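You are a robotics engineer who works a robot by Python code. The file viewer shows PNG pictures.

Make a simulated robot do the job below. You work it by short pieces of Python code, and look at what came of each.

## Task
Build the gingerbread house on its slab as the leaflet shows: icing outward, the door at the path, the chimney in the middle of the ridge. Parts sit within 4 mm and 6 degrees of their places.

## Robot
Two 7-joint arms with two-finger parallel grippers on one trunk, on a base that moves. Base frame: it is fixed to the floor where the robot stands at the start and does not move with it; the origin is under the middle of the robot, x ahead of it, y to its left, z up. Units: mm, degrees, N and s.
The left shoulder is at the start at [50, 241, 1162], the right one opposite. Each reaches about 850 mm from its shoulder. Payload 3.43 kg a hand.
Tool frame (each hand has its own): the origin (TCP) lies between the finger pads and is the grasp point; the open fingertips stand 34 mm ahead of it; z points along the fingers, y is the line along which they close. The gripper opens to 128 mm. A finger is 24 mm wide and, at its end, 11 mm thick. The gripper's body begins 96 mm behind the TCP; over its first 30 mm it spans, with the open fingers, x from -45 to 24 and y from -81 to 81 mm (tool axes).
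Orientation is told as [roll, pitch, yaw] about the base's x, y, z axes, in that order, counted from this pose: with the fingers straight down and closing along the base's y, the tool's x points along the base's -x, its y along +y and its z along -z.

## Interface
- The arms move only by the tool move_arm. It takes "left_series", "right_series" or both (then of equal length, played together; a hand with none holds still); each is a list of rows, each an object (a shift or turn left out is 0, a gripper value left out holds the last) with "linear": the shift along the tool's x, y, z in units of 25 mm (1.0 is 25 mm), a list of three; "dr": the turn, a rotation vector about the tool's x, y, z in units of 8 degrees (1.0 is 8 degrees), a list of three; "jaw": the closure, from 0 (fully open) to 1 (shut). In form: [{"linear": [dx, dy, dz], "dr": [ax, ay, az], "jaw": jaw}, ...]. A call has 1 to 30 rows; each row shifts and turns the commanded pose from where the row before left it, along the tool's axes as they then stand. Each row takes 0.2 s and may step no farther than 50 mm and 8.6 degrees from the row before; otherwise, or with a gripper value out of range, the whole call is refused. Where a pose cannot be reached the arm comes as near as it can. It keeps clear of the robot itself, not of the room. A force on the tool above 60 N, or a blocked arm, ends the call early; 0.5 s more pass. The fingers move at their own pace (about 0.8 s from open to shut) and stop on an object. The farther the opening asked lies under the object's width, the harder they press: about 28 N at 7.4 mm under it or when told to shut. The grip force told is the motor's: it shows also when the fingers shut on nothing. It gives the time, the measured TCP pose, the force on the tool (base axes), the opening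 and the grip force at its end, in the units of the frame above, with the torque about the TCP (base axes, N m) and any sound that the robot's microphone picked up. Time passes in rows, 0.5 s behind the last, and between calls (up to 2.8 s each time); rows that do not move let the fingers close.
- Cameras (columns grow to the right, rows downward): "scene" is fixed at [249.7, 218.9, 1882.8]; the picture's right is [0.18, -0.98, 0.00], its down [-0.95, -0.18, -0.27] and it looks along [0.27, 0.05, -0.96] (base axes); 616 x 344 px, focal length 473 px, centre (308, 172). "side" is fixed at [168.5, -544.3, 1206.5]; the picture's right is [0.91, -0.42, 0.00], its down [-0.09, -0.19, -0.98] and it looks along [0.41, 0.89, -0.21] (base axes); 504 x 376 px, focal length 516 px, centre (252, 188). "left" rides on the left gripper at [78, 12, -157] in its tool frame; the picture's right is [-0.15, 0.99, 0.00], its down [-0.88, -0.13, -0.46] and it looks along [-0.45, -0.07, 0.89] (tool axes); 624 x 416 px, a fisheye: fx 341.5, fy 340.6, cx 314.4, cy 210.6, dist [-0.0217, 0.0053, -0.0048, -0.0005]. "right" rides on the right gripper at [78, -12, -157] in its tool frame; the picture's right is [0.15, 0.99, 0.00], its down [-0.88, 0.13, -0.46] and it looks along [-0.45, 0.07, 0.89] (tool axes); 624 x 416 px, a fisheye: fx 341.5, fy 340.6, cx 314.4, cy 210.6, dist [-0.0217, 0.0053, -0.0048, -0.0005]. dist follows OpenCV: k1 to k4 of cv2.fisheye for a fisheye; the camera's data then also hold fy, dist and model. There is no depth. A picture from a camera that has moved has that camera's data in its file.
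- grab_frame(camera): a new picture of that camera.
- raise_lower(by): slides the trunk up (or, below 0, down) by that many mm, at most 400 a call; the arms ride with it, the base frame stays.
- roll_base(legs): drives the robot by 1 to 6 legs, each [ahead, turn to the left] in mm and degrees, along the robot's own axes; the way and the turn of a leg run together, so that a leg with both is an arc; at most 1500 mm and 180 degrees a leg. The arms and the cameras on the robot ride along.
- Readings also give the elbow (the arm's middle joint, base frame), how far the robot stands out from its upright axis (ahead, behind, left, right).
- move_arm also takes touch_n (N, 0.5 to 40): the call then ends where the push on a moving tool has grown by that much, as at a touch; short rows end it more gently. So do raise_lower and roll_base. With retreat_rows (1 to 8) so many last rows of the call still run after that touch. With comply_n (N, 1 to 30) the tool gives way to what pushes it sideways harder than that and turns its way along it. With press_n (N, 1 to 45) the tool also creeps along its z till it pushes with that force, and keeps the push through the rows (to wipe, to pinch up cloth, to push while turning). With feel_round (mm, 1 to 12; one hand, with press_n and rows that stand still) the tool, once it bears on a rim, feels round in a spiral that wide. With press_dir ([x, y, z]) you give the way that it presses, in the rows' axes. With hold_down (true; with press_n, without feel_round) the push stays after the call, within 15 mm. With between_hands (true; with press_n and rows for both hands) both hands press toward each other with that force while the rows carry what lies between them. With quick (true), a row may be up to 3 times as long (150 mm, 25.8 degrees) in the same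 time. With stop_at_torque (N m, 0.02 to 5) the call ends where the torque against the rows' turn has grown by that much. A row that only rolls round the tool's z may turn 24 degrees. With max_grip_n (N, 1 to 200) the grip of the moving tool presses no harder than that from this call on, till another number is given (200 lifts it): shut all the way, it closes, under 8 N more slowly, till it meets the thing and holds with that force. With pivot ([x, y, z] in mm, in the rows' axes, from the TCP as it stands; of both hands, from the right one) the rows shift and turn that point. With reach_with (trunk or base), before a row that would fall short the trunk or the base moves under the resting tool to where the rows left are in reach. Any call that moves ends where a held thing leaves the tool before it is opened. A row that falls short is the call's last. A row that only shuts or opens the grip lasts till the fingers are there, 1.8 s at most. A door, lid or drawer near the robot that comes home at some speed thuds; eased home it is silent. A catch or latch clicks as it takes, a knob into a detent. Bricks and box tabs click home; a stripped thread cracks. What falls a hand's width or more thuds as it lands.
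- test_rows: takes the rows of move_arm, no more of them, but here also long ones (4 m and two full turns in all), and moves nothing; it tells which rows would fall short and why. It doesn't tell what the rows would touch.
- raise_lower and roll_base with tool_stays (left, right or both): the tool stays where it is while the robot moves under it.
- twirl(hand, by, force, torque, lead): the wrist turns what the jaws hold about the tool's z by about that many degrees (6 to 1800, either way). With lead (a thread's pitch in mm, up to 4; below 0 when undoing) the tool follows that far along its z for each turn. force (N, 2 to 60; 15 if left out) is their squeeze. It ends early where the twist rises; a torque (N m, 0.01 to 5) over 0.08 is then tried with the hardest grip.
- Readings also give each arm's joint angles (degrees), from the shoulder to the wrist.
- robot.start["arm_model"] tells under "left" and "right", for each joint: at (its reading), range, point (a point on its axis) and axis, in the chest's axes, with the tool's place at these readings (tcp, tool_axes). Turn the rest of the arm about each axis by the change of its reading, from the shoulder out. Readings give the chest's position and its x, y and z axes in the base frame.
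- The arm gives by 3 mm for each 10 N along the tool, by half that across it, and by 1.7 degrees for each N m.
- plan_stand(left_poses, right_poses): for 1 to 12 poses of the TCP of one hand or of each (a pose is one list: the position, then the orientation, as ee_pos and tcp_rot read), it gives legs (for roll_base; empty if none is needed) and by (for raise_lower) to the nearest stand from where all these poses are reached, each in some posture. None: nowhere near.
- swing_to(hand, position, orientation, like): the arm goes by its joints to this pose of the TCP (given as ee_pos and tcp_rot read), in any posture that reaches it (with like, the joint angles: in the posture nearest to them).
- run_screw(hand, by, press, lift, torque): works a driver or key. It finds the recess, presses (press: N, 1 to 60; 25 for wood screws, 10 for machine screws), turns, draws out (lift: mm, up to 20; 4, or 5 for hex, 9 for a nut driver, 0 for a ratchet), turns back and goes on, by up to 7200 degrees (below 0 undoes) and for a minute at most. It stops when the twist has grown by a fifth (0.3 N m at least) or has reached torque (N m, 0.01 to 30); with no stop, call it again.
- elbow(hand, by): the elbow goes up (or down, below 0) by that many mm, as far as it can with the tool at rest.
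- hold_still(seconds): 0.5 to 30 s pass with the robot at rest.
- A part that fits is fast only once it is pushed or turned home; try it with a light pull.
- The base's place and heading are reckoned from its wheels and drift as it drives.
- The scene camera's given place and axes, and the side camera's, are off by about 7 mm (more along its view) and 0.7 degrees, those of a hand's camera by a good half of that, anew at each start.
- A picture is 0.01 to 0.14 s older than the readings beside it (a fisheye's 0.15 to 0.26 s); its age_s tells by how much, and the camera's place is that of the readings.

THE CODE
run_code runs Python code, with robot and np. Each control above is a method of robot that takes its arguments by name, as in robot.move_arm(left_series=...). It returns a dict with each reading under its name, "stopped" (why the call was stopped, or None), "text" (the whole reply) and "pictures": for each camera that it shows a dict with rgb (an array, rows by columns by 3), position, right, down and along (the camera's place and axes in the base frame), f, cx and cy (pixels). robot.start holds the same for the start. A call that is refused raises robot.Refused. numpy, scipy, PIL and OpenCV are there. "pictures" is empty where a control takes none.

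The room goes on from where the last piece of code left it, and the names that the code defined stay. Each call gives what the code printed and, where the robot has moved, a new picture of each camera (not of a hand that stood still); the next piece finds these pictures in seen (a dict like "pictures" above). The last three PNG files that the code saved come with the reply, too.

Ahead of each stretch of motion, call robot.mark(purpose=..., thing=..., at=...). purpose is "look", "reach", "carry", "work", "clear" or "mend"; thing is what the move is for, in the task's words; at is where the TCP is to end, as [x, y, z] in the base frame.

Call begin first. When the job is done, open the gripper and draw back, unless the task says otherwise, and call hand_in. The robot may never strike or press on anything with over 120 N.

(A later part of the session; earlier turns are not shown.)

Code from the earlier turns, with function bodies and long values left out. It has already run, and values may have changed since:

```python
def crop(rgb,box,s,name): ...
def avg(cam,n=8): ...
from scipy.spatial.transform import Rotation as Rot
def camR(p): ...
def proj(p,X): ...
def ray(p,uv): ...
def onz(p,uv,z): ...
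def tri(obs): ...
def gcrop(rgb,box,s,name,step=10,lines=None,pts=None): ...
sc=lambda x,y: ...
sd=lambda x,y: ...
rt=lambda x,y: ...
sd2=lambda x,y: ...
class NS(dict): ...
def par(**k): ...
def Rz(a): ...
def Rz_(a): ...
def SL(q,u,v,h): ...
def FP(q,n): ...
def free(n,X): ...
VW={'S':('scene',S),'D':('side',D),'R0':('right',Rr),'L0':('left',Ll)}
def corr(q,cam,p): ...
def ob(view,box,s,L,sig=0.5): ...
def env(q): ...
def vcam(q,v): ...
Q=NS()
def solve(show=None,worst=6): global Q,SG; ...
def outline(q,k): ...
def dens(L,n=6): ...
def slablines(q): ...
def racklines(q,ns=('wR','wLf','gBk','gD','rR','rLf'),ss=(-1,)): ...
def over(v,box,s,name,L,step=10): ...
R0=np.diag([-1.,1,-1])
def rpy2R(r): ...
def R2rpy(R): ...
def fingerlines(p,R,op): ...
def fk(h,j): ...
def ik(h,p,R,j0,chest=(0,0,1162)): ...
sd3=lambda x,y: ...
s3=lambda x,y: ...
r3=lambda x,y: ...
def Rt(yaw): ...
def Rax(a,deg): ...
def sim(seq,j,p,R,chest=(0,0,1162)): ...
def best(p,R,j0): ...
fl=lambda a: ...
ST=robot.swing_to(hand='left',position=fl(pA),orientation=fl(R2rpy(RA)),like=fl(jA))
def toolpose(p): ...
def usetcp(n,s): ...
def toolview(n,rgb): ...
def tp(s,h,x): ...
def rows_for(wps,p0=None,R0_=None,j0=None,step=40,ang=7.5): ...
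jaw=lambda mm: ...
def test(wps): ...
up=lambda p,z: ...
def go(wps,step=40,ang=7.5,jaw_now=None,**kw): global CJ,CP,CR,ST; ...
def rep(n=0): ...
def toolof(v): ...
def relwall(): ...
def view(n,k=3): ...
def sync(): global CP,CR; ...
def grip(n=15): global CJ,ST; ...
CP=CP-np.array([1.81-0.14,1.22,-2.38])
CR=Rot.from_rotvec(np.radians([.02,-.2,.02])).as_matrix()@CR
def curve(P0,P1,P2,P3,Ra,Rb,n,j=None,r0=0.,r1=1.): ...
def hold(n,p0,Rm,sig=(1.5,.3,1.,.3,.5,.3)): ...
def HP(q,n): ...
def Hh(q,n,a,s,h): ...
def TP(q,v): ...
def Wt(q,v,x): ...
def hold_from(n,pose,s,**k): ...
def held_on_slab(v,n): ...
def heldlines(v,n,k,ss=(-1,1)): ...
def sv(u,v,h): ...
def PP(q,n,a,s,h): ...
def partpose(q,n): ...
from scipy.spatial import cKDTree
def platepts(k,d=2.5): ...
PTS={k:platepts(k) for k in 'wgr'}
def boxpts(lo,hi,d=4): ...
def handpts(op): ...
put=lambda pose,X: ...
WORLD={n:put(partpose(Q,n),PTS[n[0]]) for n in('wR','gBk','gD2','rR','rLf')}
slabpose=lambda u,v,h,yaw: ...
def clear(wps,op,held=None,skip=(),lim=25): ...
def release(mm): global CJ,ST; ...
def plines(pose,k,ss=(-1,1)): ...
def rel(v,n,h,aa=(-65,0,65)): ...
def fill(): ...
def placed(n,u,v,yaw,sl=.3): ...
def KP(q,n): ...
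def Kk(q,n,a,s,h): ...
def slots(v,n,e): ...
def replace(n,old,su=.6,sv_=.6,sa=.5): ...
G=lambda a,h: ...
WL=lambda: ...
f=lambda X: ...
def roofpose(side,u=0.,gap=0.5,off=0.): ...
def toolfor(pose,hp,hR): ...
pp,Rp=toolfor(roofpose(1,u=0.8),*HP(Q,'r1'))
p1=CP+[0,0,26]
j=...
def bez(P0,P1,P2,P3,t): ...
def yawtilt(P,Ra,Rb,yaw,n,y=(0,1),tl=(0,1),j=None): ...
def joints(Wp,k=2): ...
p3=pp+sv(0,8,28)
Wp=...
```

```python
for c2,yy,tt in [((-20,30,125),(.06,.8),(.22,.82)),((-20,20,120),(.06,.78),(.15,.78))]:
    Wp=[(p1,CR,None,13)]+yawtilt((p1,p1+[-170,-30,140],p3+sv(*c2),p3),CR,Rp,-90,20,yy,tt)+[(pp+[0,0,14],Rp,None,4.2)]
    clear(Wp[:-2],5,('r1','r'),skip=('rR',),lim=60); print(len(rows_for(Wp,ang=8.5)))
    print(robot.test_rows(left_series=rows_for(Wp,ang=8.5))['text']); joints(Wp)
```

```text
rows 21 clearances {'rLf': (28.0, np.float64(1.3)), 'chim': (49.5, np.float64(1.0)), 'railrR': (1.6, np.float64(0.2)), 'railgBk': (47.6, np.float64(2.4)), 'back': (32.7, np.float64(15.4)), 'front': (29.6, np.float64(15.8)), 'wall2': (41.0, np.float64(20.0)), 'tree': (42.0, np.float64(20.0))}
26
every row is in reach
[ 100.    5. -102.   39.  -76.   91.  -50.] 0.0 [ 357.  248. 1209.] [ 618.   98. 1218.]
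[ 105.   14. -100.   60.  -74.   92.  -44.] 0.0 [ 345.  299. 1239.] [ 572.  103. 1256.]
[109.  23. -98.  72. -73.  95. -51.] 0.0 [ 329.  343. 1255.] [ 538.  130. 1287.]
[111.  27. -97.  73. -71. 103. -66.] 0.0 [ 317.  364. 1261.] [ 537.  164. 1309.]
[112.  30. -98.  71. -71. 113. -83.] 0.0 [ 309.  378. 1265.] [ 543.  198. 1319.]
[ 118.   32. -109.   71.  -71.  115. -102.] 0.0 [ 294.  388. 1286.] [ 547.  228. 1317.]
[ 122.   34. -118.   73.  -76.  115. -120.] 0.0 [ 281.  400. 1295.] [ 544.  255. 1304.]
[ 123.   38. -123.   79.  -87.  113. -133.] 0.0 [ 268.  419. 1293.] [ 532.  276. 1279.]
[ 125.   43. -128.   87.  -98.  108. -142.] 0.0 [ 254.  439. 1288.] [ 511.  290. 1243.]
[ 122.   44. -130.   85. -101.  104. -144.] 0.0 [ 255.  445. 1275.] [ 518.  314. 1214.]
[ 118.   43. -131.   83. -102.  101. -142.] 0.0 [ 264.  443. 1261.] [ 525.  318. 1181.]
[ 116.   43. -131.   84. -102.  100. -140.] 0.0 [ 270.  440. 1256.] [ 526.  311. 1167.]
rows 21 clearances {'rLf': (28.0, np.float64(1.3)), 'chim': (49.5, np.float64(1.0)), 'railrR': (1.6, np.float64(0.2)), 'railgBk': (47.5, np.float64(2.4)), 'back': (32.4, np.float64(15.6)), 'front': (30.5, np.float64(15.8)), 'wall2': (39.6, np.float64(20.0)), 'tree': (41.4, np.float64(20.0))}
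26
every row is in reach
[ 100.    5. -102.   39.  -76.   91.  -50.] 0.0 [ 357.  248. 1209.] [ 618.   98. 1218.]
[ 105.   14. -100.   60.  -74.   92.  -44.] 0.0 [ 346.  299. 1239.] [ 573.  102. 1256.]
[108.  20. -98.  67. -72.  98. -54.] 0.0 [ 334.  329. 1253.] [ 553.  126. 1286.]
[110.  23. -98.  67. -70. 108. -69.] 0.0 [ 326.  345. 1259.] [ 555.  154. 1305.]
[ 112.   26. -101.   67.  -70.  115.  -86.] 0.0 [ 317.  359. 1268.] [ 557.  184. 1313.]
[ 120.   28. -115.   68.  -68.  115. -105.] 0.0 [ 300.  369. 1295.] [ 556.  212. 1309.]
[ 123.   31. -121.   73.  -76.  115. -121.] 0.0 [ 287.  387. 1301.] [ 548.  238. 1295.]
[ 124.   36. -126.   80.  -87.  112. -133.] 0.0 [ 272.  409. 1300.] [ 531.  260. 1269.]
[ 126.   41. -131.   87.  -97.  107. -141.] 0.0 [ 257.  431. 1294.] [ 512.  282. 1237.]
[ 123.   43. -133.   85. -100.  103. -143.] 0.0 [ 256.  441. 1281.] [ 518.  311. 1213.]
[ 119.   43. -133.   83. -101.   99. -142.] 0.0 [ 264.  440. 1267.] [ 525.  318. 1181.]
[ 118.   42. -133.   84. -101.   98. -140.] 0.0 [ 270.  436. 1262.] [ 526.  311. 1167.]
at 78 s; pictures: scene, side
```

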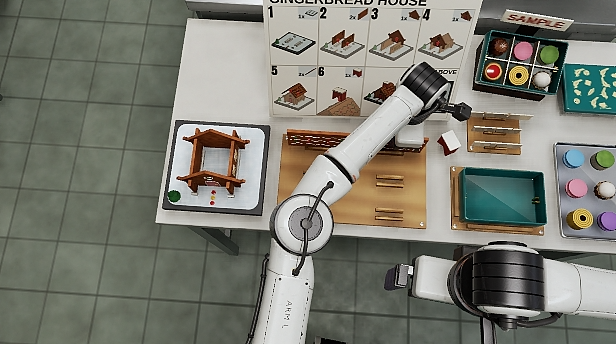

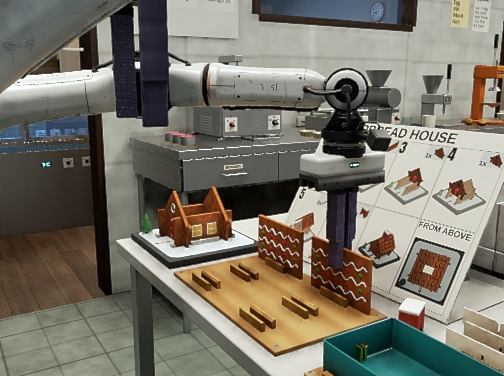

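```python
def yawtilt2(P,Ra,Rb,yaw,n,y=(0,1),tl=(0,1),j=None):
    rv=Rot.from_matrix(Rb@(Rz_(yaw)@Ra).T).as_rotvec(); c=lambda t,r:np.clip((t-r[0])/(r[1]-r[0]),0,1)
    return [(bez(*P,t),Rot.from_rotvec(rv*c(t,tl)).as_matrix()@Rz_(yaw*c(t,y))@Ra,j,49) for t in np.arange(1,n+1)/n]
import io,contextlib
def mind(*a,**k):
    b=io.StringIO()
    with contextlib.redirect_stdout(b): clear(*a,**k)
    s=b.getvalue(); print(s.strip()); return eval(s[s.index('{'):])
Wp=[(p1,CR,None,13)]+yawtilt2((p1,p1+[-170,-30,140],p3+sv(-20,30,125),p3),CR,Rp,-90,20,(.06,.78),(.25,.82))+[(pp+[0,0,14],Rp,None,4.2)]
c=mind(Wp[:-2],5,('r1','r'),skip=('rR','railrR'),lim=60); tx=robot.test_rows(left_series=rows_for(Wp,ang=8.5))['text']; print(tx); joints(Wp,3)
if min(v[0] for v in c.values())>24 and tx.startswith('every row'):
    robot.mark(purpose='carry',thing='first roof plate',at=fl(pp))
    go(Wp,ang=8.5); del WORLD['rR']
    view('L21'); fill(); print(held_on_slab('L21','r1'))
    WL=lambda:plines(KP(Q,'k1b'),'w')+plines(KP(Q,'k2b'),'w')+plines(KP(Q,'k3'),'g')+plines(KP(Q,'k4'),'g')
    over('L21',(120,10,420,295),4.6,'a.png',heldlines('L21','r1','r')+WL(),50)
    gcrop(VW['L21'][1]['rgb'],(120,10,420,295),4.6,'b.png')
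    VW['D21']=('side',avg('side',4)); VW['S21']=('scene',avg('scene',4))
    over('D21',(130,160,255,260),9,'c.png',heldlines('L21','r1','r',(1,)))
```

```text
rows 21 clearances {'rLf': (28.0, np.float64(1.3)), 'chim': (49.5, np.float64(1.0)), 'railgBk': (47.6, np.float64(2.4)), 'back': (34.4, np.float64(15.8)), 'front': (28.0, np.float64(15.8)), 'wall2': (41.0, np.float64(20.0)), 'tree': (42.0, np.float64(20.0))}
every row is in reach
[ 100.    5. -102.   39.  -76.   91.  -50.] 0.0 [ 357.  248. 1209.] [ 618.   98. 1218.]
[107.  19. -99.  67. -74.  94. -47.] 0.0 [ 338.  321. 1248.] [ 554.  114. 1272.]
[112.  29. -97.  79. -74. 100. -64.] 0.0 [ 311.  373. 1266.] [ 516.  158. 1309.]
[ 116.   35. -101.   84.  -79.  110.  -86.] 0.0 [ 288.  404. 1276.] [ 500.  196. 1321.]
[ 119.   42. -106.   87.  -89.  115. -113.] 0.0 [ 267.  432. 1275.] [ 499.  243. 1306.]
[ 119.   45. -115.   87. -100.  114. -139.] 0.0 [ 256.  448. 1267.] [ 507.  282. 1263.]
[ 116.   47. -120.   85. -107.  109. -145.] 0.0 [ 256.  456. 1252.] [ 518.  314. 1214.]
[ 111.   46. -121.   84. -108.  105. -142.] 0.0 [ 268.  450. 1233.] [ 526.  311. 1167.]
26 rows; stopped: None | t 83.4 pos [508.3, 474.5, 998.8] rot [44.6, -0.2, 6.6] 
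 err [ 0.44 -1.41 -0.63] [-0.22 -0.08  0.07] F [-0.7, -0.1, 0.0] T [0.02, -0.02, 0.02] open 5.3 13.6 
 j [116.3, 42.6, -130.8, 83.6, -102.4, 99.8, -140.1] chest [-0.1, -1.2, 1161.1] [-0.8, 2.1, 0.1]
["left joints allow a turn about the tool's z of: [30.0, -310.0]"]
(array([ 1.06, 61.71, 59.68]), array([  0.08,  44.6 , -89.87]))
at 83 s; pictures: scene, left, side, a.png, b.png, c.png
```

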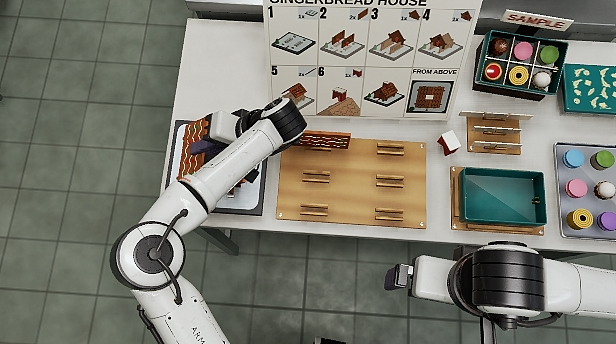

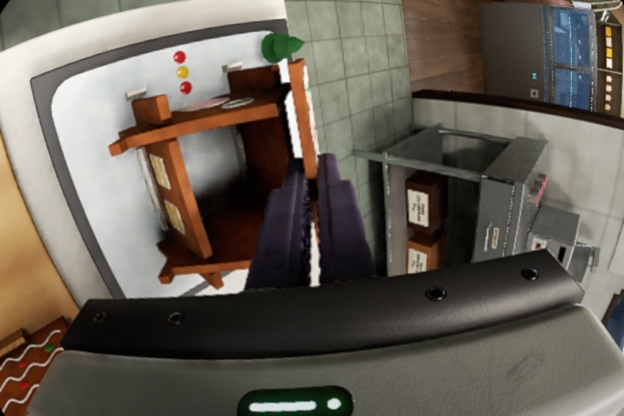

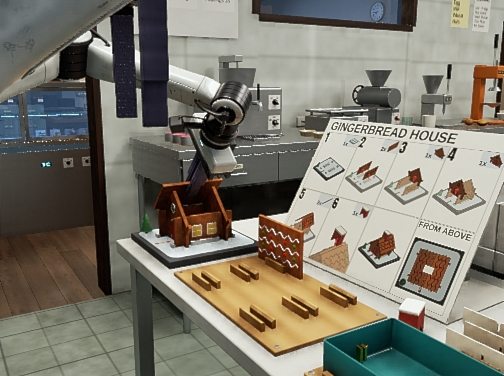

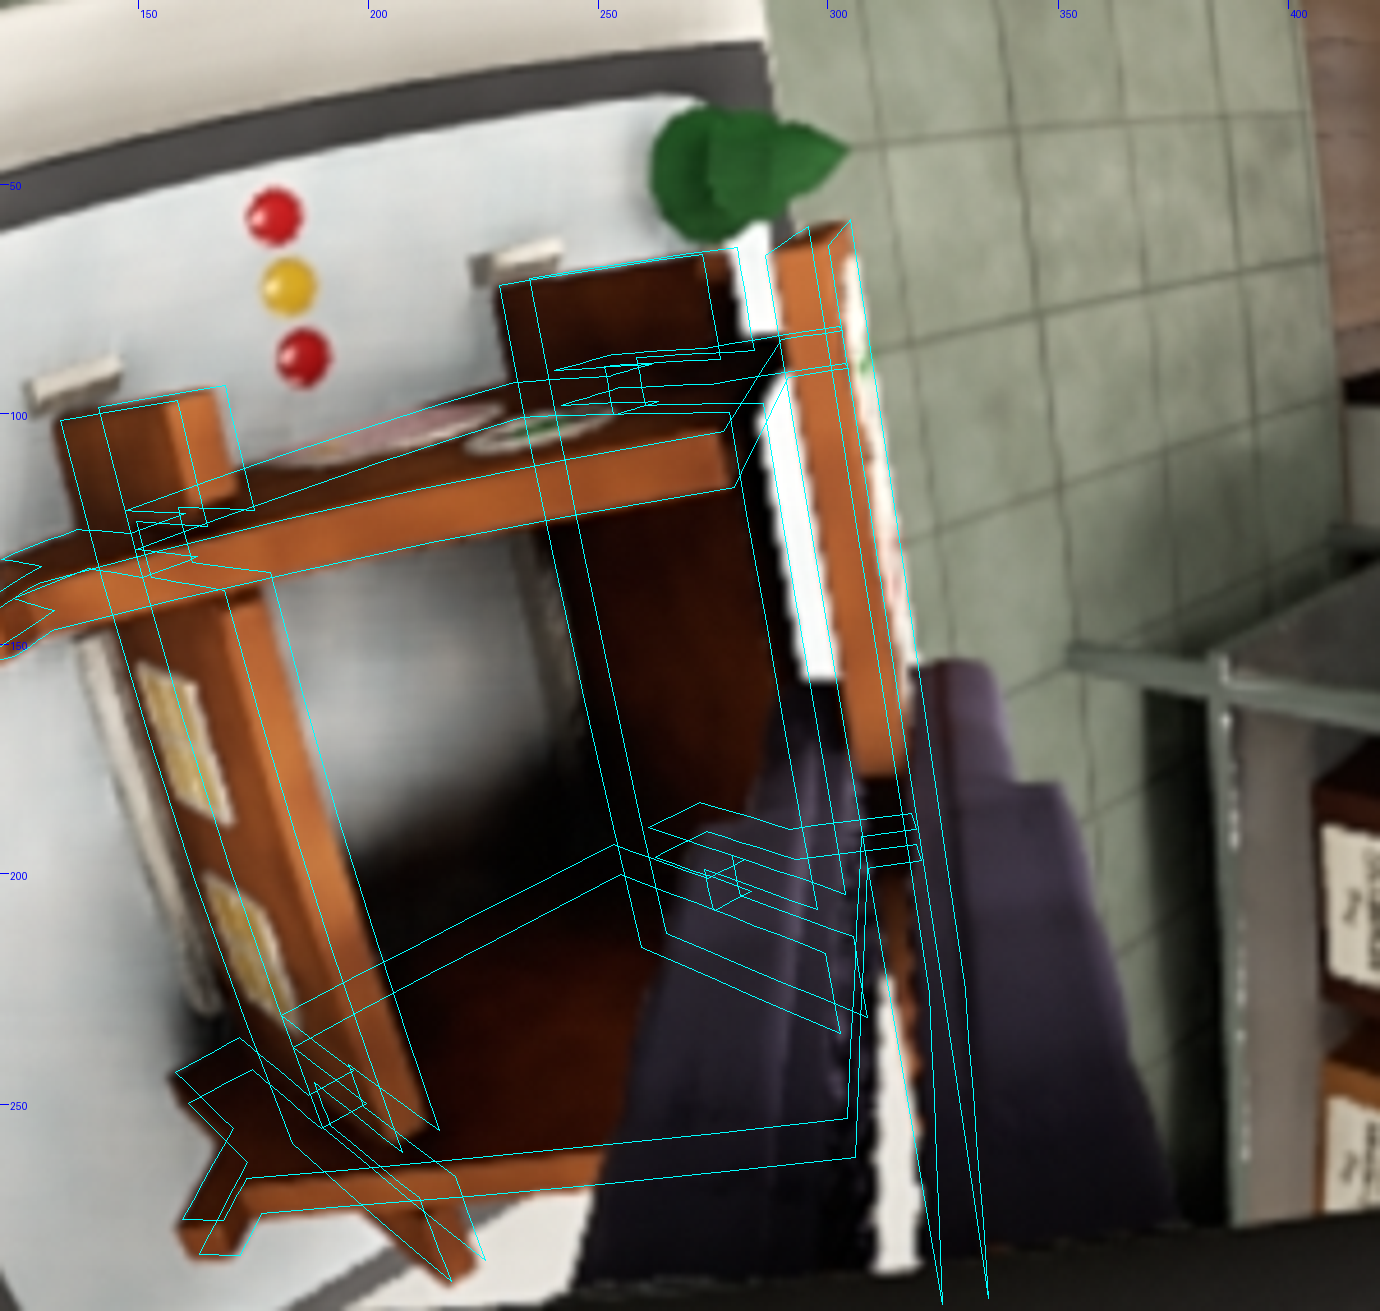

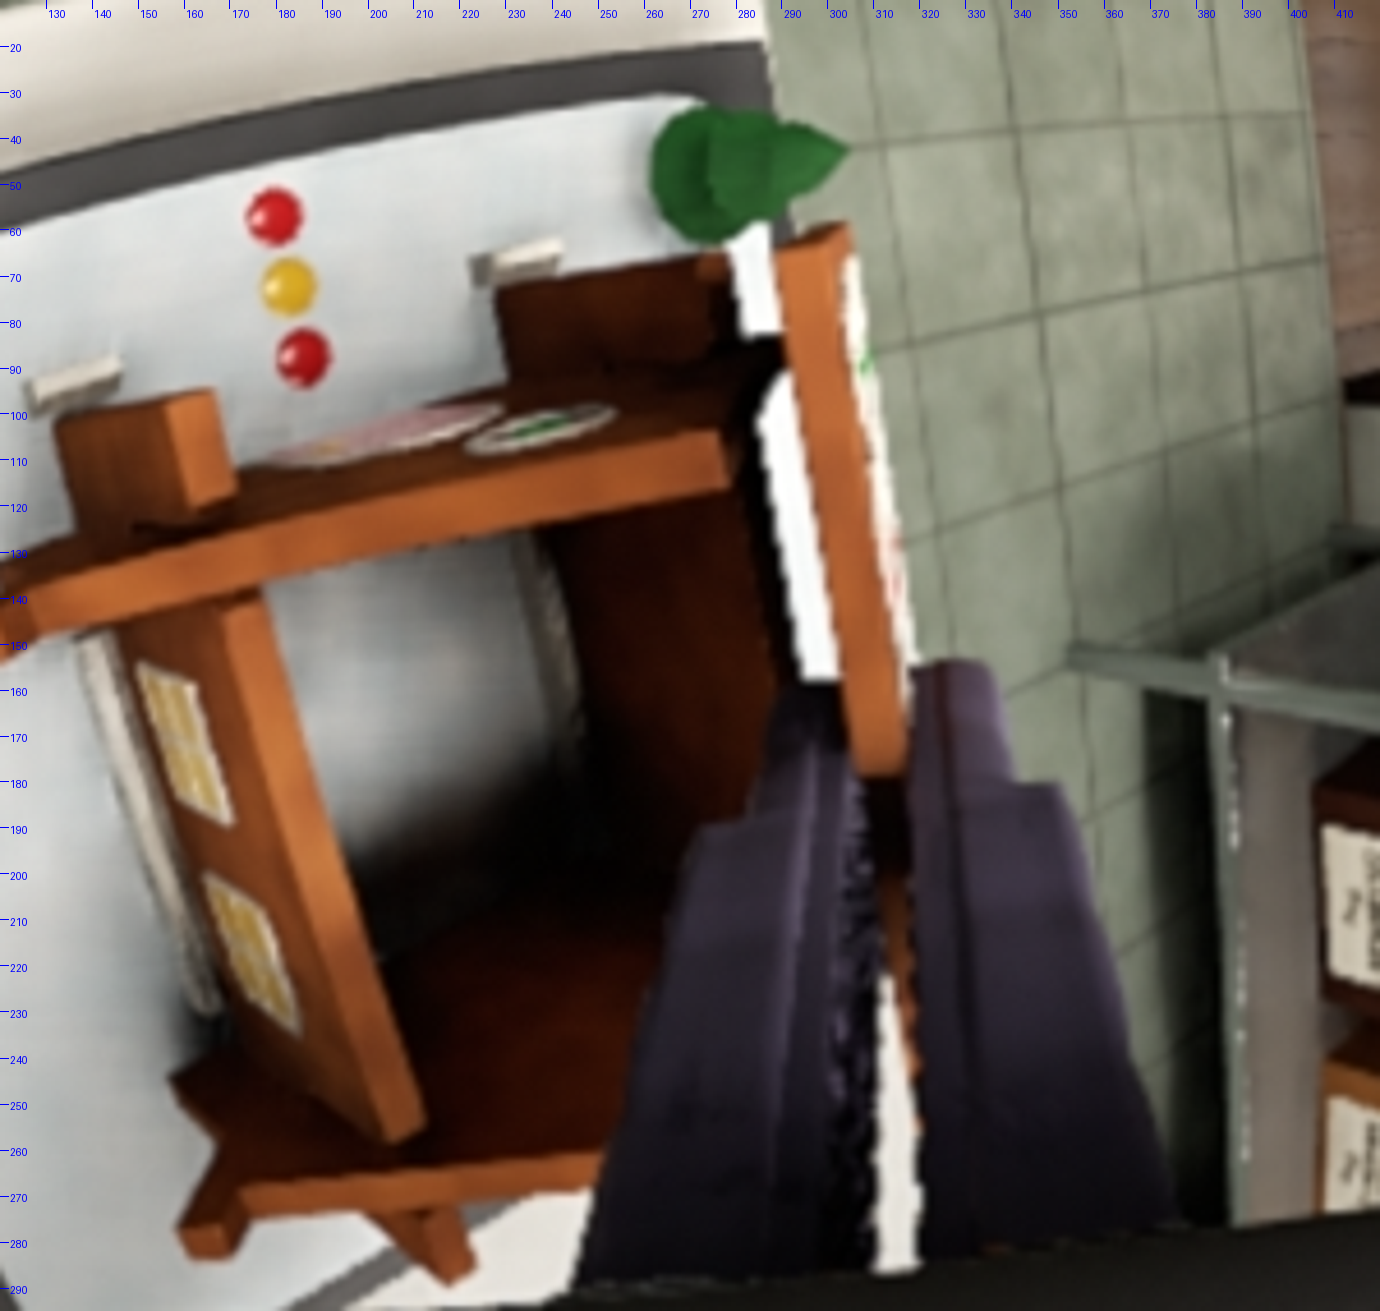

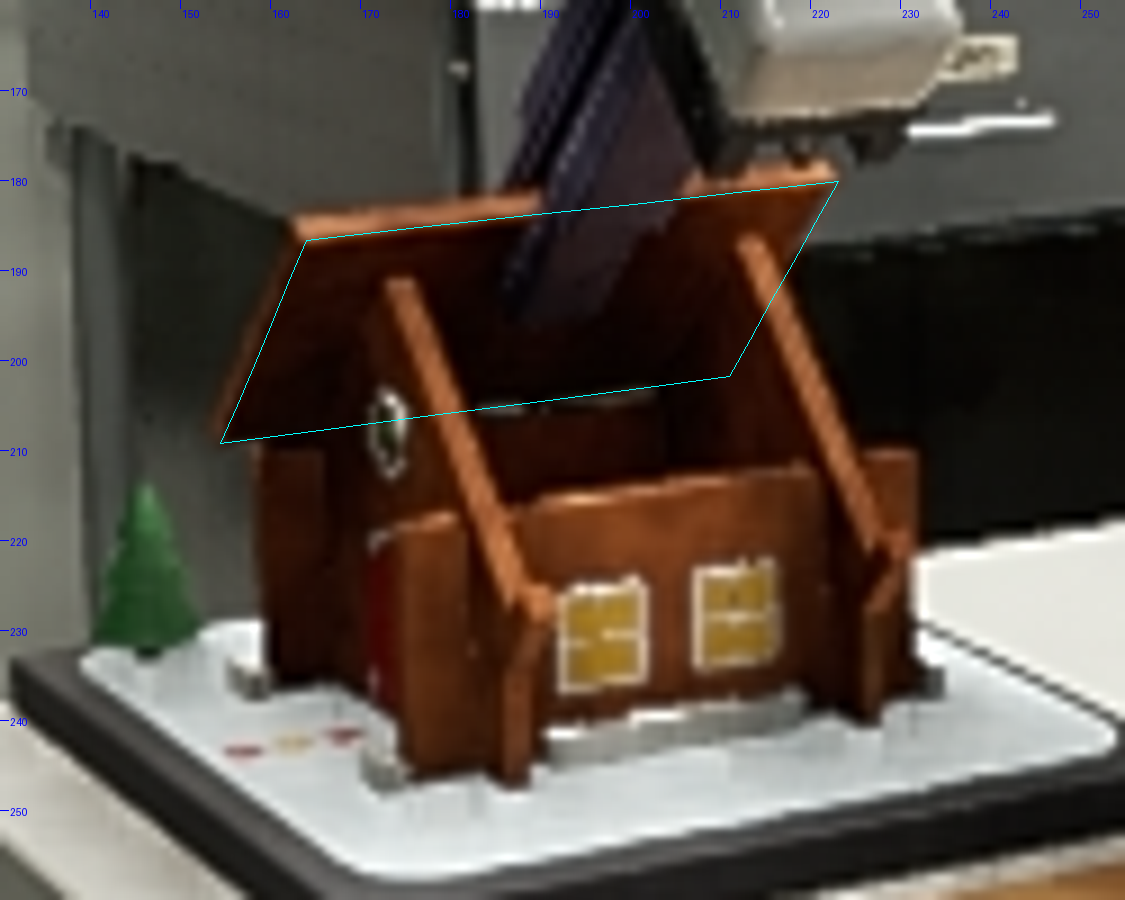

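```python
ob('T',(120,10),4.6,[("H('r1',-rL,1,rW)",773,250),("H('r1',-rL,-1,0)",851,219),("H('r1',-rL,-1,rW)",834,240)],.7)
ob('L21',(120,10),4.6,[("K('k4',0,-1,gH)",718,428),("K('k4',0,1,gH)",728,487),("K('k1b',wL,-1,wH)",162,401),("K('k1b',wL,1,wH)",213,386),("K('k1b',wL,-1,0)",50,421),("K('k2b',-wL,1,0)",491,286),("K('k2b',-wL,1,wH)",697,256),("K('k1b',-wL,-1,wH)",448,1288),("K('k1b',-wL,1,wH)",480,1266),("K('k3',gna,1,gnh)",237,1188),("K('k3',gna,-1,gnh)",252,1221),("K('k3',gB,1,0)",166,1078),("B(d0,0,.5)",274,216),("B(d1,0,.5)",289,286),("B(d2,0,.5)",303,357),("B(-sh,sv,-ice)",764,39)])
ob('D',(130,160),9,[("W('L21',H('r1',-rL,1,rW))",300,240),("W('L21',H('r1',rL,1,rW))",835,180),("K('k4',0,-1,gH)",386,281),("K('k4',0,1,gH)",413,278)])
solve(['r1','L21','k3','k4','flr','rW','rL'],5)
print(held_on_slab('L21','r1'),HP(Q,'r1')[0]); print('target',f(roofpose(1)[0]),'cmd-based',f(CP+CR@HP(Q,'r1')[0]))
print('notches',f(Kk(Q,'k4',Q.gna,0,Q.gnh)),f(Kk(Q,'k3',-Q.gna,0,Q.gnh)),'apex',f(Kk(Q,'k4',0,0,Q.gH)),f(Kk(Q,'k3',0,0,Q.gH)))
print([f(Wt(Q,'L21',Hh(Q,'r1',a,1,h))) for h in(0,Q.rW) for a in(-45,45)])
```

```text
rms {'S': 0.25, 'D': 0.31, 'R0': 0.38, 'L0': 0.28, 'L1': 0.33, 'T': 0.46, 'L2': 0.27, 'L4': 0.44, 'L6': 0.44, 'L8': 0.5, 'L9': 0.26, 'L10': 0.24, 'L11': 0.3, 'L13': 0.35, 'L14': 0.3, 'L15': 0.35, 'L17': 0.28, 'L18': 0.23, 'L19': 0.13, 'L21': 0.25}
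   L8 B(rl,-ry+rg,rh) [ 1.   -1.67]
   L8 B(-rl,-ry+rg,rh) [ 0.6  -1.83]
   D W('L4',[0,fty,fz]) [ 0.4  -1.58]
   L6 P('wR',wL,1,wH) [-1.62 -0.  ]
   L4 P('wR',wL,-1,0) [-1.33 -0.84]
rL=67.78±0.12; rW=84.37±0.28; rLf_x=598.23±0.33; rLf_y=260.81±0.29; rLf_l=0.06±0.15; rLf_a=0.05±0.16; flr=1.48±0.38; k3_u=44.95±0.29; k3_v=-1.04±0.21; k3_a=180.47±0.14; k3_l=0.19±0.20; k3_z=0.00±0.10; k3_p=0.01±0.05; k4_u=-44.73±0.57; k4_v=-0.20±0.33; k4_a=0.43±0.40; k4_l=-0.11±0.34; k4_z=0.00±0.10; k4_p=-0.00±0.05; r1_h0=0.31±0.28; r1_h1=0.27±0.26; r1_h2=-0.04±0.81; r1_h3=0.18±0.24; r1_h4=-0.19±0.29; r1_h5=0.21±0.23; L21_e0=0.08±0.43; L21_e1=1.35±0.51; L21_e2=-0.96±0.43; L21_e3=0.04±0.09; L21_e4=-0.01±0.08; L21_e5=0.00±0.07
(array([ 1.34, 63.26, 59.12]), array([  0.1 ,  44.46, -90.14])) [-0.3   0.05 88.54]
target [-0.   63.46 46.65] cmd-based [ 0.79 63.5  60.82]
notches [-45.28  61.85  44.04] [44.3  61.02 44.03] apex [-44.93  -0.2  106.4 ] [ 44.6   -1.03 106.4 ]
[array([-43.66,  61.15,  56.84]), array([46.34, 60.81, 56.94]), array([-43.96,   2.05, 117.06]), array([ 46.04,   1.72, 117.16])]
at 83 s; pictures: none, as the robot has not moved
```

```python
c0=CP.copy(); Rn=Rz_(-0.2)@Rax(sv(1,0,0),0.15)@CR
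go([(c0+sv(-1.1,0,-6),Rn,None,2),(c0+sv(-1.1,0,-10),Rn,None,1.4),(c0+sv(-1.1,0,-13.6),Rn,None,.8)],touch_n=3.5)
view('L22'); fill(); print(held_on_slab('L22','r1'))
over('L22',(120,10,420,295),4.6,'a.png',WL(),50)
gcrop(VW['L22'][1]['rgb'],(120,10,420,295),4.6,'b.png')
VW['D22']=('side',avg('side',4))
over('D22',(130,160,255,260),9,'c.png',plines(roofpose(1),'r',(1,)))
```

```text
12 rows; stopped: None | t 86.2 pos [506.6, 474.7, 986.7] rot [45.2, -0.2, 6.2] 
 err [-0.17 -1.08  0.87] [ 0.22 -0.03 -0.12] F [-0.6, 1.5, 3.4] T [-0.01, 0.09, -0.05] open 5.3 13.7 
 j [115.0, 42.6, -131.1, 84.2, -103.0, 99.0, -139.0] chest [-0.3, -1.4, 1161.2] [-0.8, 2.1, 0.1]
["left joints allow a turn about the tool's z of: [30.0, -310.0]"]
(array([-0.18, 62.84, 48.5 ]), array([  0.07,  45.02, -90.56]))
at 86 s; pictures: scene, left, side, a.png, b.png, c.png
```

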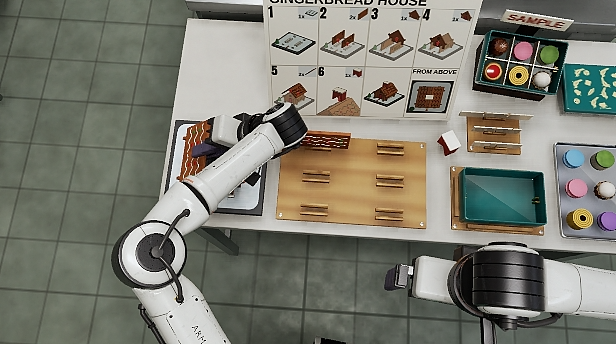

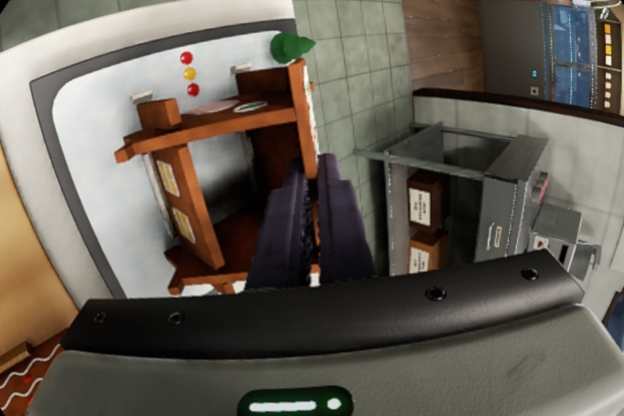

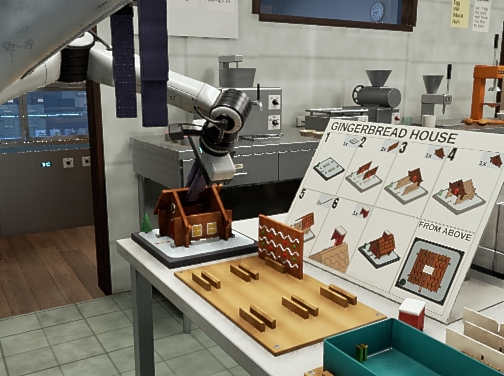

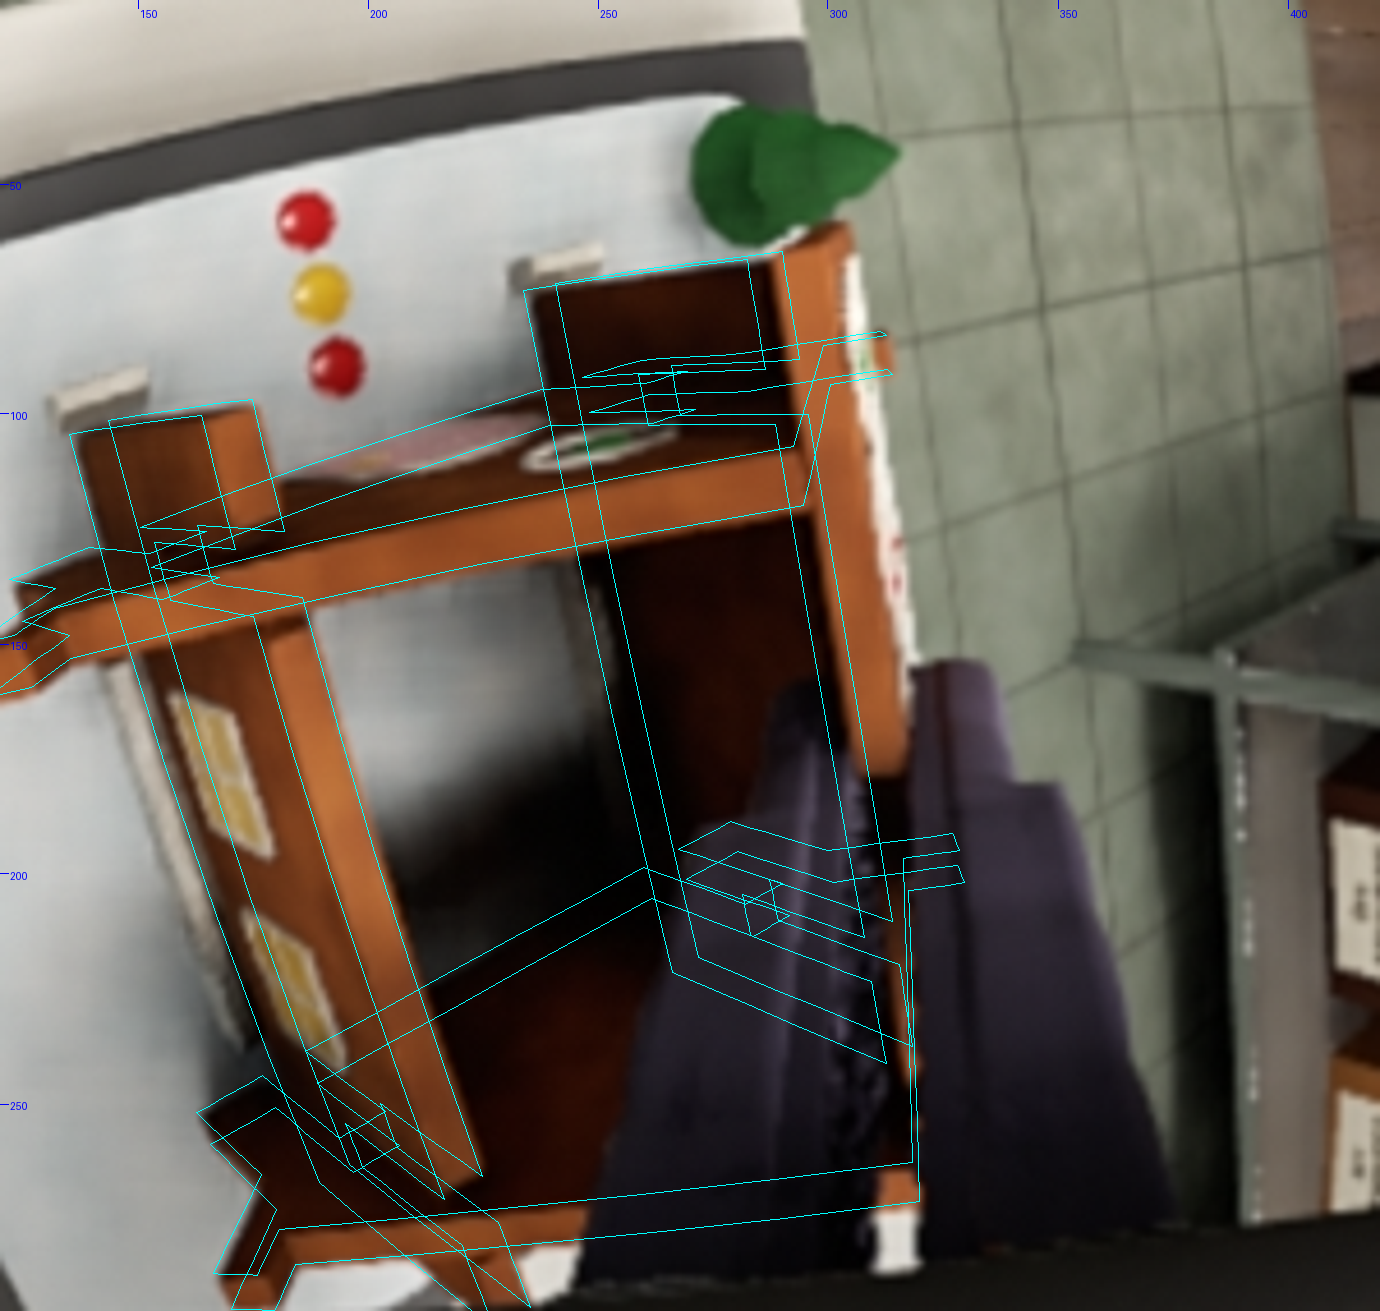

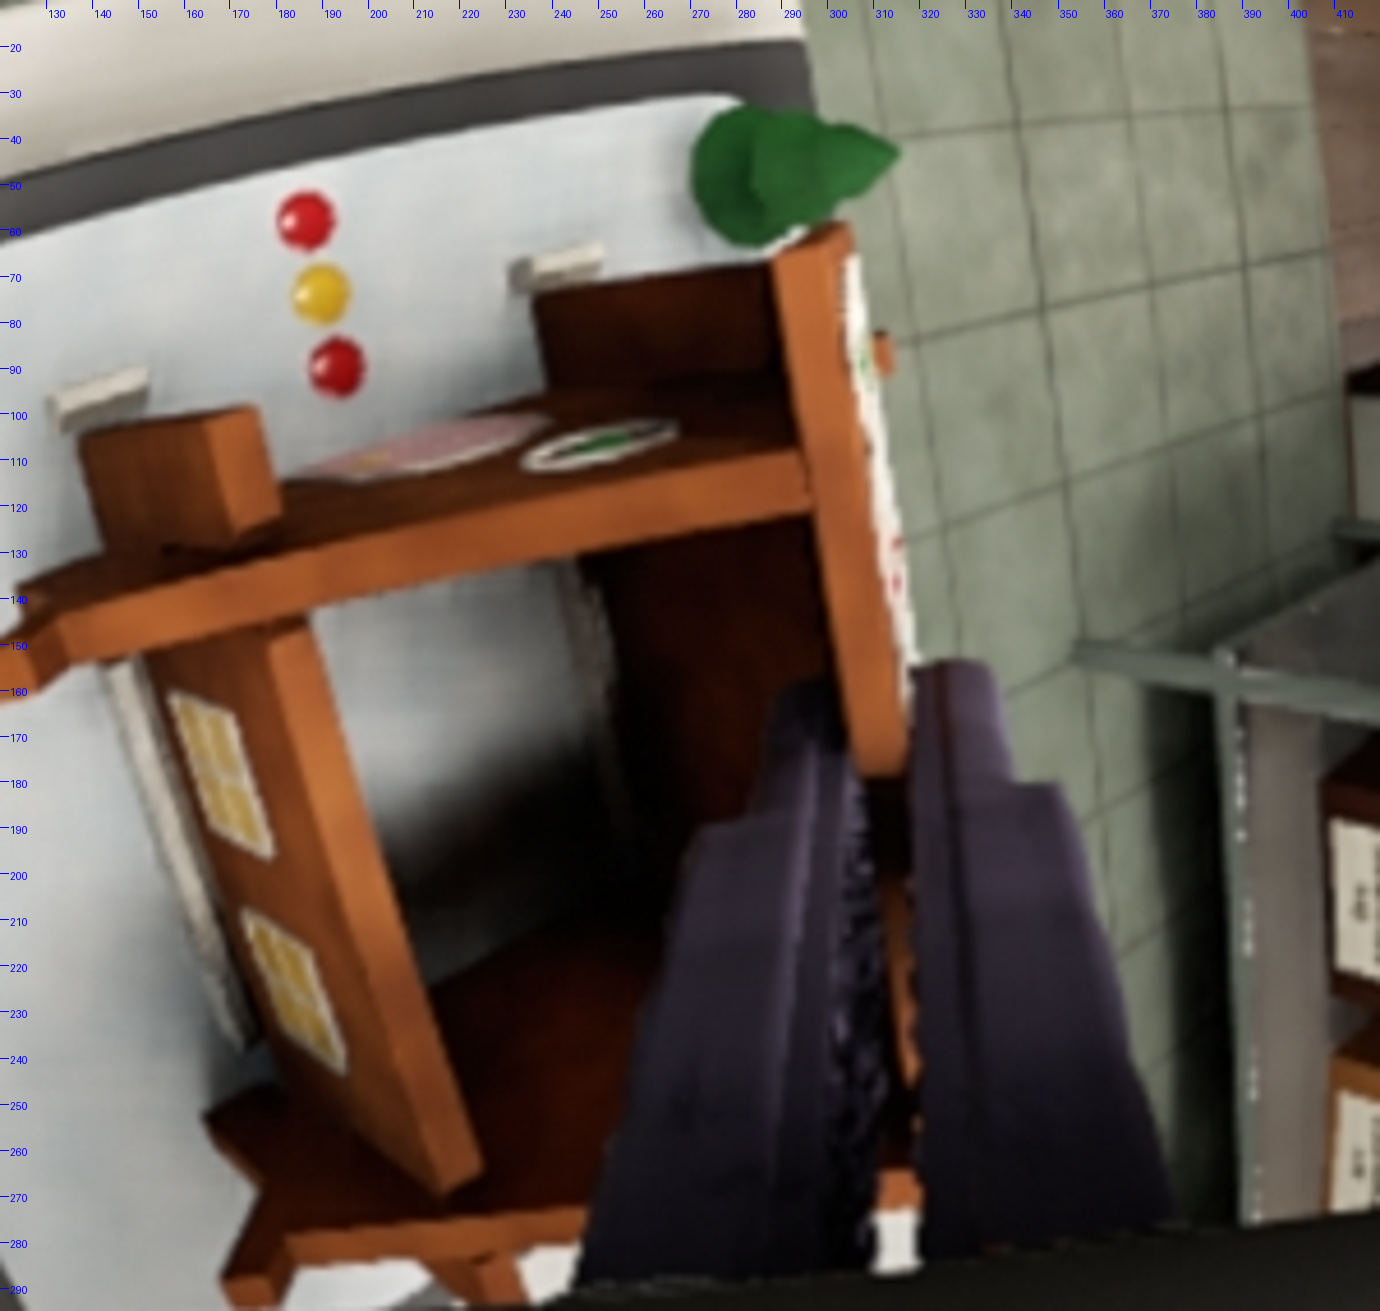

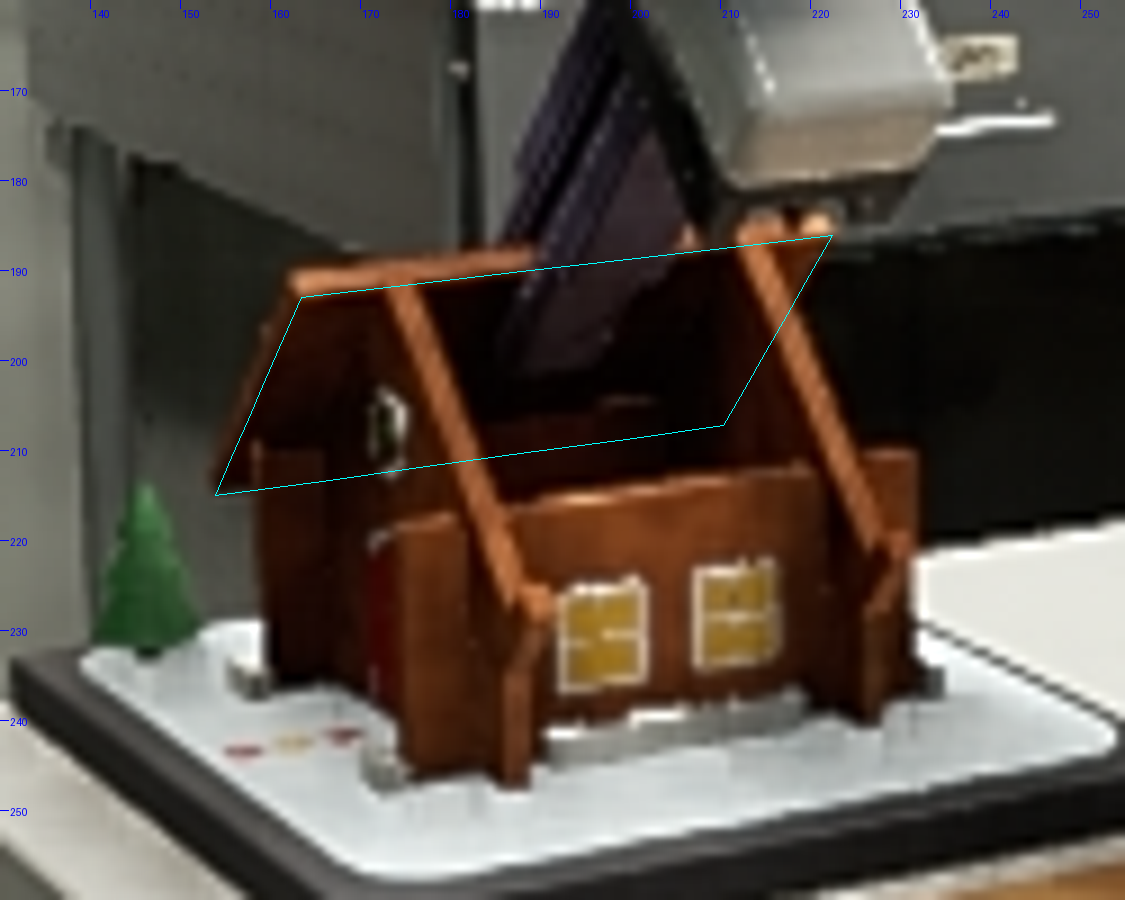

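```python
ob('L22',(120,10),4.6,[("K('k4',0,-1,gH)",799,447),("K('k4',0,1,gH)",809,510),("K('k4',-gna,-1,gnh)",54,613),("K('k4',-gna,1,gnh)",73,662),("K('k1b',wL,-1,wH)",203,419),("K('k1b',wL,1,wH)",258,404),("K('k1b',wL,-1,0)",74,436),("K('k2b',-wL,1,0)",528,292),("K('k3',gna,1,gnh)",284,1236),("K('k3',gB,1,0)",200,1117),("B(d0,0,.5)",306,220),("B(d1,0,.5)",321,294),("B(d2,0,.5)",337,367),("B(-sh,sv,-ice)",804,39)])
solve(['r1','L22','k3','k4'],2)
print(held_on_slab('L22','r1'))
print('notches',f(Kk(Q,'k4',Q.gna,0,Q.gnh)),f(Kk(Q,'k3',-Q.gna,0,Q.gnh)))
print([f(Wt(Q,'L22',Hh(Q,'r1',a,1,h))) for h in(0,Q.rW) for a in(-45,45)])
WORLD['roof1']=put(roofpose(1),PTS['r'])
rp,rRm=partpose(Q,'rLf')
def grip2(phi,depth,s0):
    "phi: tool's angle below the plate's long axis"
    Rl=Rax([1,0,0],-(90-phi))@Rz_(90)@R0; tip=np.array([0,Q.rL-(depth-12*np.sin(np.radians(phi))),Q.rW-s0]); return tip-Rl[:,2]*33.5,Rl
for phi,depth,s0 in[(45,17,36),(40,17,34),(35,17,32),(30,17,31)]:
    pl,Rl=grip2(phi,depth,s0); po=roofpose(-1); pt,Rtl=po[0]+po[1]@pl,po[1]@Rl
    T=cKDTree(put((pt,Rtl),handpts(6))); T2=cKDTree(put((pt,Rtl),handpts(18)))
    print(phi,{k:(round(T.query(Y)[0].min(),1),round(T2.query(Y)[0].min(),1)) for k,Y in WORLD.items() if T.query(Y)[0].min()<60})
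    pk,Rk=rp+rRm@pl,rRm@Rl; T=cKDTree(put((pk,Rk),handpts(26)))
    print('   pick',{k:round(T.query(Y)[0].min(),1) for k,Y in WORLD.items() if T.query(Y)[0].min()<60})
    sim([('pick',pk,Rk),('lift',pk+[-40,0,100],Rk),('hover',pt+[0,0,40],Rtl),('place',pt,Rtl),('back',pt-40*Rtl[:,2],Rtl)],ST['left_joint angles'],CP,CR)
```

```text
rms {'S': 0.25, 'D': 0.31, 'R0': 0.38, 'L0': 0.29, 'L1': 0.33, 'T': 0.46, 'L2': 0.28, 'L4': 0.44, 'L6': 0.44, 'L8': 0.5, 'L9': 0.26, 'L10': 0.24, 'L11': 0.3, 'L13': 0.35, 'L14': 0.32, 'L15': 0.35, 'L17': 0.28, 'L18': 0.23, 'L19': 0.14, 'L21': 0.25, 'L22': 0.28}
   L8 B(rl,-ry+rg,rh) [ 1.01 -1.67]
   L8 B(-rl,-ry+rg,rh) [ 0.6  -1.84]
k3_u=44.97±0.28; k3_v=-1.08±0.20; k3_a=180.48±0.14; k3_l=0.19±0.19; k3_z=0.00±0.10; k3_p=0.01±0.05; k4_u=-44.74±0.48; k4_v=-0.51±0.25; k4_a=0.46±0.28; k4_l=-0.21±0.28; k4_z=0.00±0.10; k4_p=-0.00±0.05; r1_h0=0.33±0.28; r1_h1=0.26±0.26; r1_h2=-0.08±0.81; r1_h3=0.19±0.25; r1_h4=-0.19±0.29; r1_h5=0.20±0.23; L22_e0=-0.23±0.39; L22_e1=0.16±0.44; L22_e2=-0.80±0.43; L22_e3=-0.11±0.09; L22_e4=0.02±0.08; L22_e5=0.04±0.08
(array([-0.67, 62.69, 47.2 ]), array([  0.03,  44.9 , -90.54]))
notches [-45.39  61.58  44.  ] [44.31 61.01 43.99]
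[array([-45.69,  60.87,  44.92]), array([44.31, 59.98, 44.96]), array([-46.3 ,   1.3 , 104.69]), array([ 43.7 ,   0.41, 104.73])]
45 {'wall1': (np.float64(11.1), np.float64(11.2)), 'wall2': (np.float64(45.1), np.float64(39.7)), 'front': (np.float64(2.7), np.float64(2.7)), 'roof1': (np.float64(9.8), np.float64(9.8))}
   pick {'rLf': np.float64(9.2), 'wall1': np.float64(40.3), 'slab': np.float64(54.2), 'railgD': np.float64(59.5), 'railrLf': np.float64(43.6), 'back': np.float64(15.2), 'front': np.float64(34.9), 'roof1': np.float64(16.9)}
pick         [  84.   28.  -90.    2.  -45.  102. -108.] err 18.9 18.9 elbow [ 331.  369. 1131.] wrist [ 591.  519. 1103.] 611
lift         [  95.   30.  -86.    2.  -52.  113. -102.] err 48.3 48.3 elbow [ 329.  377. 1186.] wrist [ 585.  533. 1205.] 611
hover        [ 79.  57. -44.   2. -67. 105. -36.] err 192.0 192.0 elbow [ 231.  493. 1143.] wrist [ 386.  748. 1107.] 611
place        [  69.   55.   31.    2. -133.  103.  -42.] err 187.5 191.7 elbow [ 215.  501. 1117.] wrist [ 377.  744. 1045.] 611
back         [  72.   59.   60.    2. -164.  109.  -42.] err 191.3 191.3 elbow [ 189.  517. 1126.] wrist [ 340.  771. 1071.] 611
40 {'wall1': (np.float64(12.2), np.float64(12.3)), 'wall2': (np.float64(46.1), np.float64(40.7)), 'front': (np.float64(2.6), np.float64(2.6)), 'roof1': (np.float64(10.6), np.float64(10.5))}
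   pick {'rLf': np.float64(9.1), 'wall1': np.float64(31.3), 'slab': np.float64(55.1), 'railgD': np.float64(59.7), 'railrLf': np.float64(43.8), 'back': np.float64(2.8), 'front': np.float64(27.9), 'roof1': np.float64(4.6)}
pick         [  82.   29.  -88.    2.  -42.  103. -109.] err 13.3 13.3 elbow [ 328.  375. 1124.] wrist [ 582.  531. 1088.] 611
lift         [  93.   31.  -85.    2.  -48.  114. -103.] err 44.4 44.4 elbow [ 326.  384. 1177.] wrist [ 578.  547. 1189.] 611
hover        [ 76.  58. -47.   2. -58. 103. -39.] err 205.1 205.1 elbow [ 225.  496. 1132.] wrist [ 373.  754. 1089.] 611
place        [  65.   56.   30.    2. -124.  101.  -45.] err 199.6 204.7 elbow [ 209.  502. 1106.] wrist [ 362.  748. 1025.] 611
back         [  67.   60.   69.    2. -164.  107.  -46.] err 205.2 205.2 elbow [ 180.  519. 1113.] wrist [ 323.  775. 1048.] 611
35 {'wall1': (np.float64(13.6), np.float64(13.7)), 'wall2': (np.float64(47.0), np.float64(41.8)), 'front': (np.float64(2.7), np.float64(2.7)), 'roof1': (np.float64(11.0), np.float64(11.0))}
   pick {'rLf': np.float64(9.2), 'wall1': np.float64(22.1), 'slab': np.float64(55.6), 'railgD': np.float64(59.4), 'railrLf': np.float64(43.4), 'wall2': np.float64(48.4), 'back': np.float64(1.2), 'front': np.float64(25.3), 'roof1': np.float64(1.1)}
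pick         [  79.   43.  -86.   28.  -36.   92. -102.] err 0.0 13.2 elbow [ 285.  440. 1119.] wrist [ 566.  537. 1075.] 601
lift         [ 89.  59. -85.  55. -38.  90. -86.] err 0.0 0.0 elbow [ 228.  495. 1161.] wrist [ 526.  537. 1175.] 561
hover        [ 66. 117. -86. 121. -18.  14. -27.] err 0.0 0.0 elbow [ -60.  527. 1213.] wrist [ 222.  523. 1109.] 335
place        [ 76. 114. -99. 119. -16.  13. -35.] err 0.0 0.0 elbow [ -55.  532. 1185.] wrist [ 222.  523. 1069.] 343
back         [ 75. 122. -98. 121. -16.  18. -35.] err 0.0 0.0 elbow [ -92.  516. 1196.] wrist [ 187.  536. 1086.] 334
30 {'wall1': (np.float64(14.1), np.float64(14.1)), 'wall2': (np.float64(47.7), np.float64(42.6)), 'front': (np.float64(2.6), np.float64(2.6)), 'roof1': (np.float64(12.1), np.float64(12.1))}
   pick {'rLf': np.float64(9.2), 'wall1': np.float64(12.4), 'slab': np.float64(54.9), 'railgD': np.float64(58.6), 'railrLf': np.float64(42.4), 'wall2': np.float64(33.9), 'back': np.float64(1.6), 'front': np.float64(25.1), 'roof1': np.float64(1.1)}
pick         [  77.   39.  -82.   18.  -35.   98. -106.] err 0.0 19.5 elbow [ 297.  421. 1107.] wrist [ 564.  549. 1056.] 609
lift         [ 85.  58. -81.  52. -35.  91. -88.] err 0.0 0.0 elbow [ 229.  495. 1148.] wrist [ 524.  549. 1156.] 566
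hover        [ 68. 118. -90. 124.   3.   8. -50.] err 0.0 0.0 elbow [ -67.  525. 1208.] wrist [ 212.  509. 1096.] 320
place        [  81.  115. -106.  122.    3.    7.  -57.] err 0.0 0.0 elbow [ -64.  530. 1174.] wrist [ 212.  509. 1056.] 330
back         [  77.  123. -103.  125.    2.   12.  -56.] err 0.0 0.0 elbow [ -99.  512. 1192.] wrist [ 176.  519. 1070.] 318
at 86 s; pictures: none, as the robot has not moved
```

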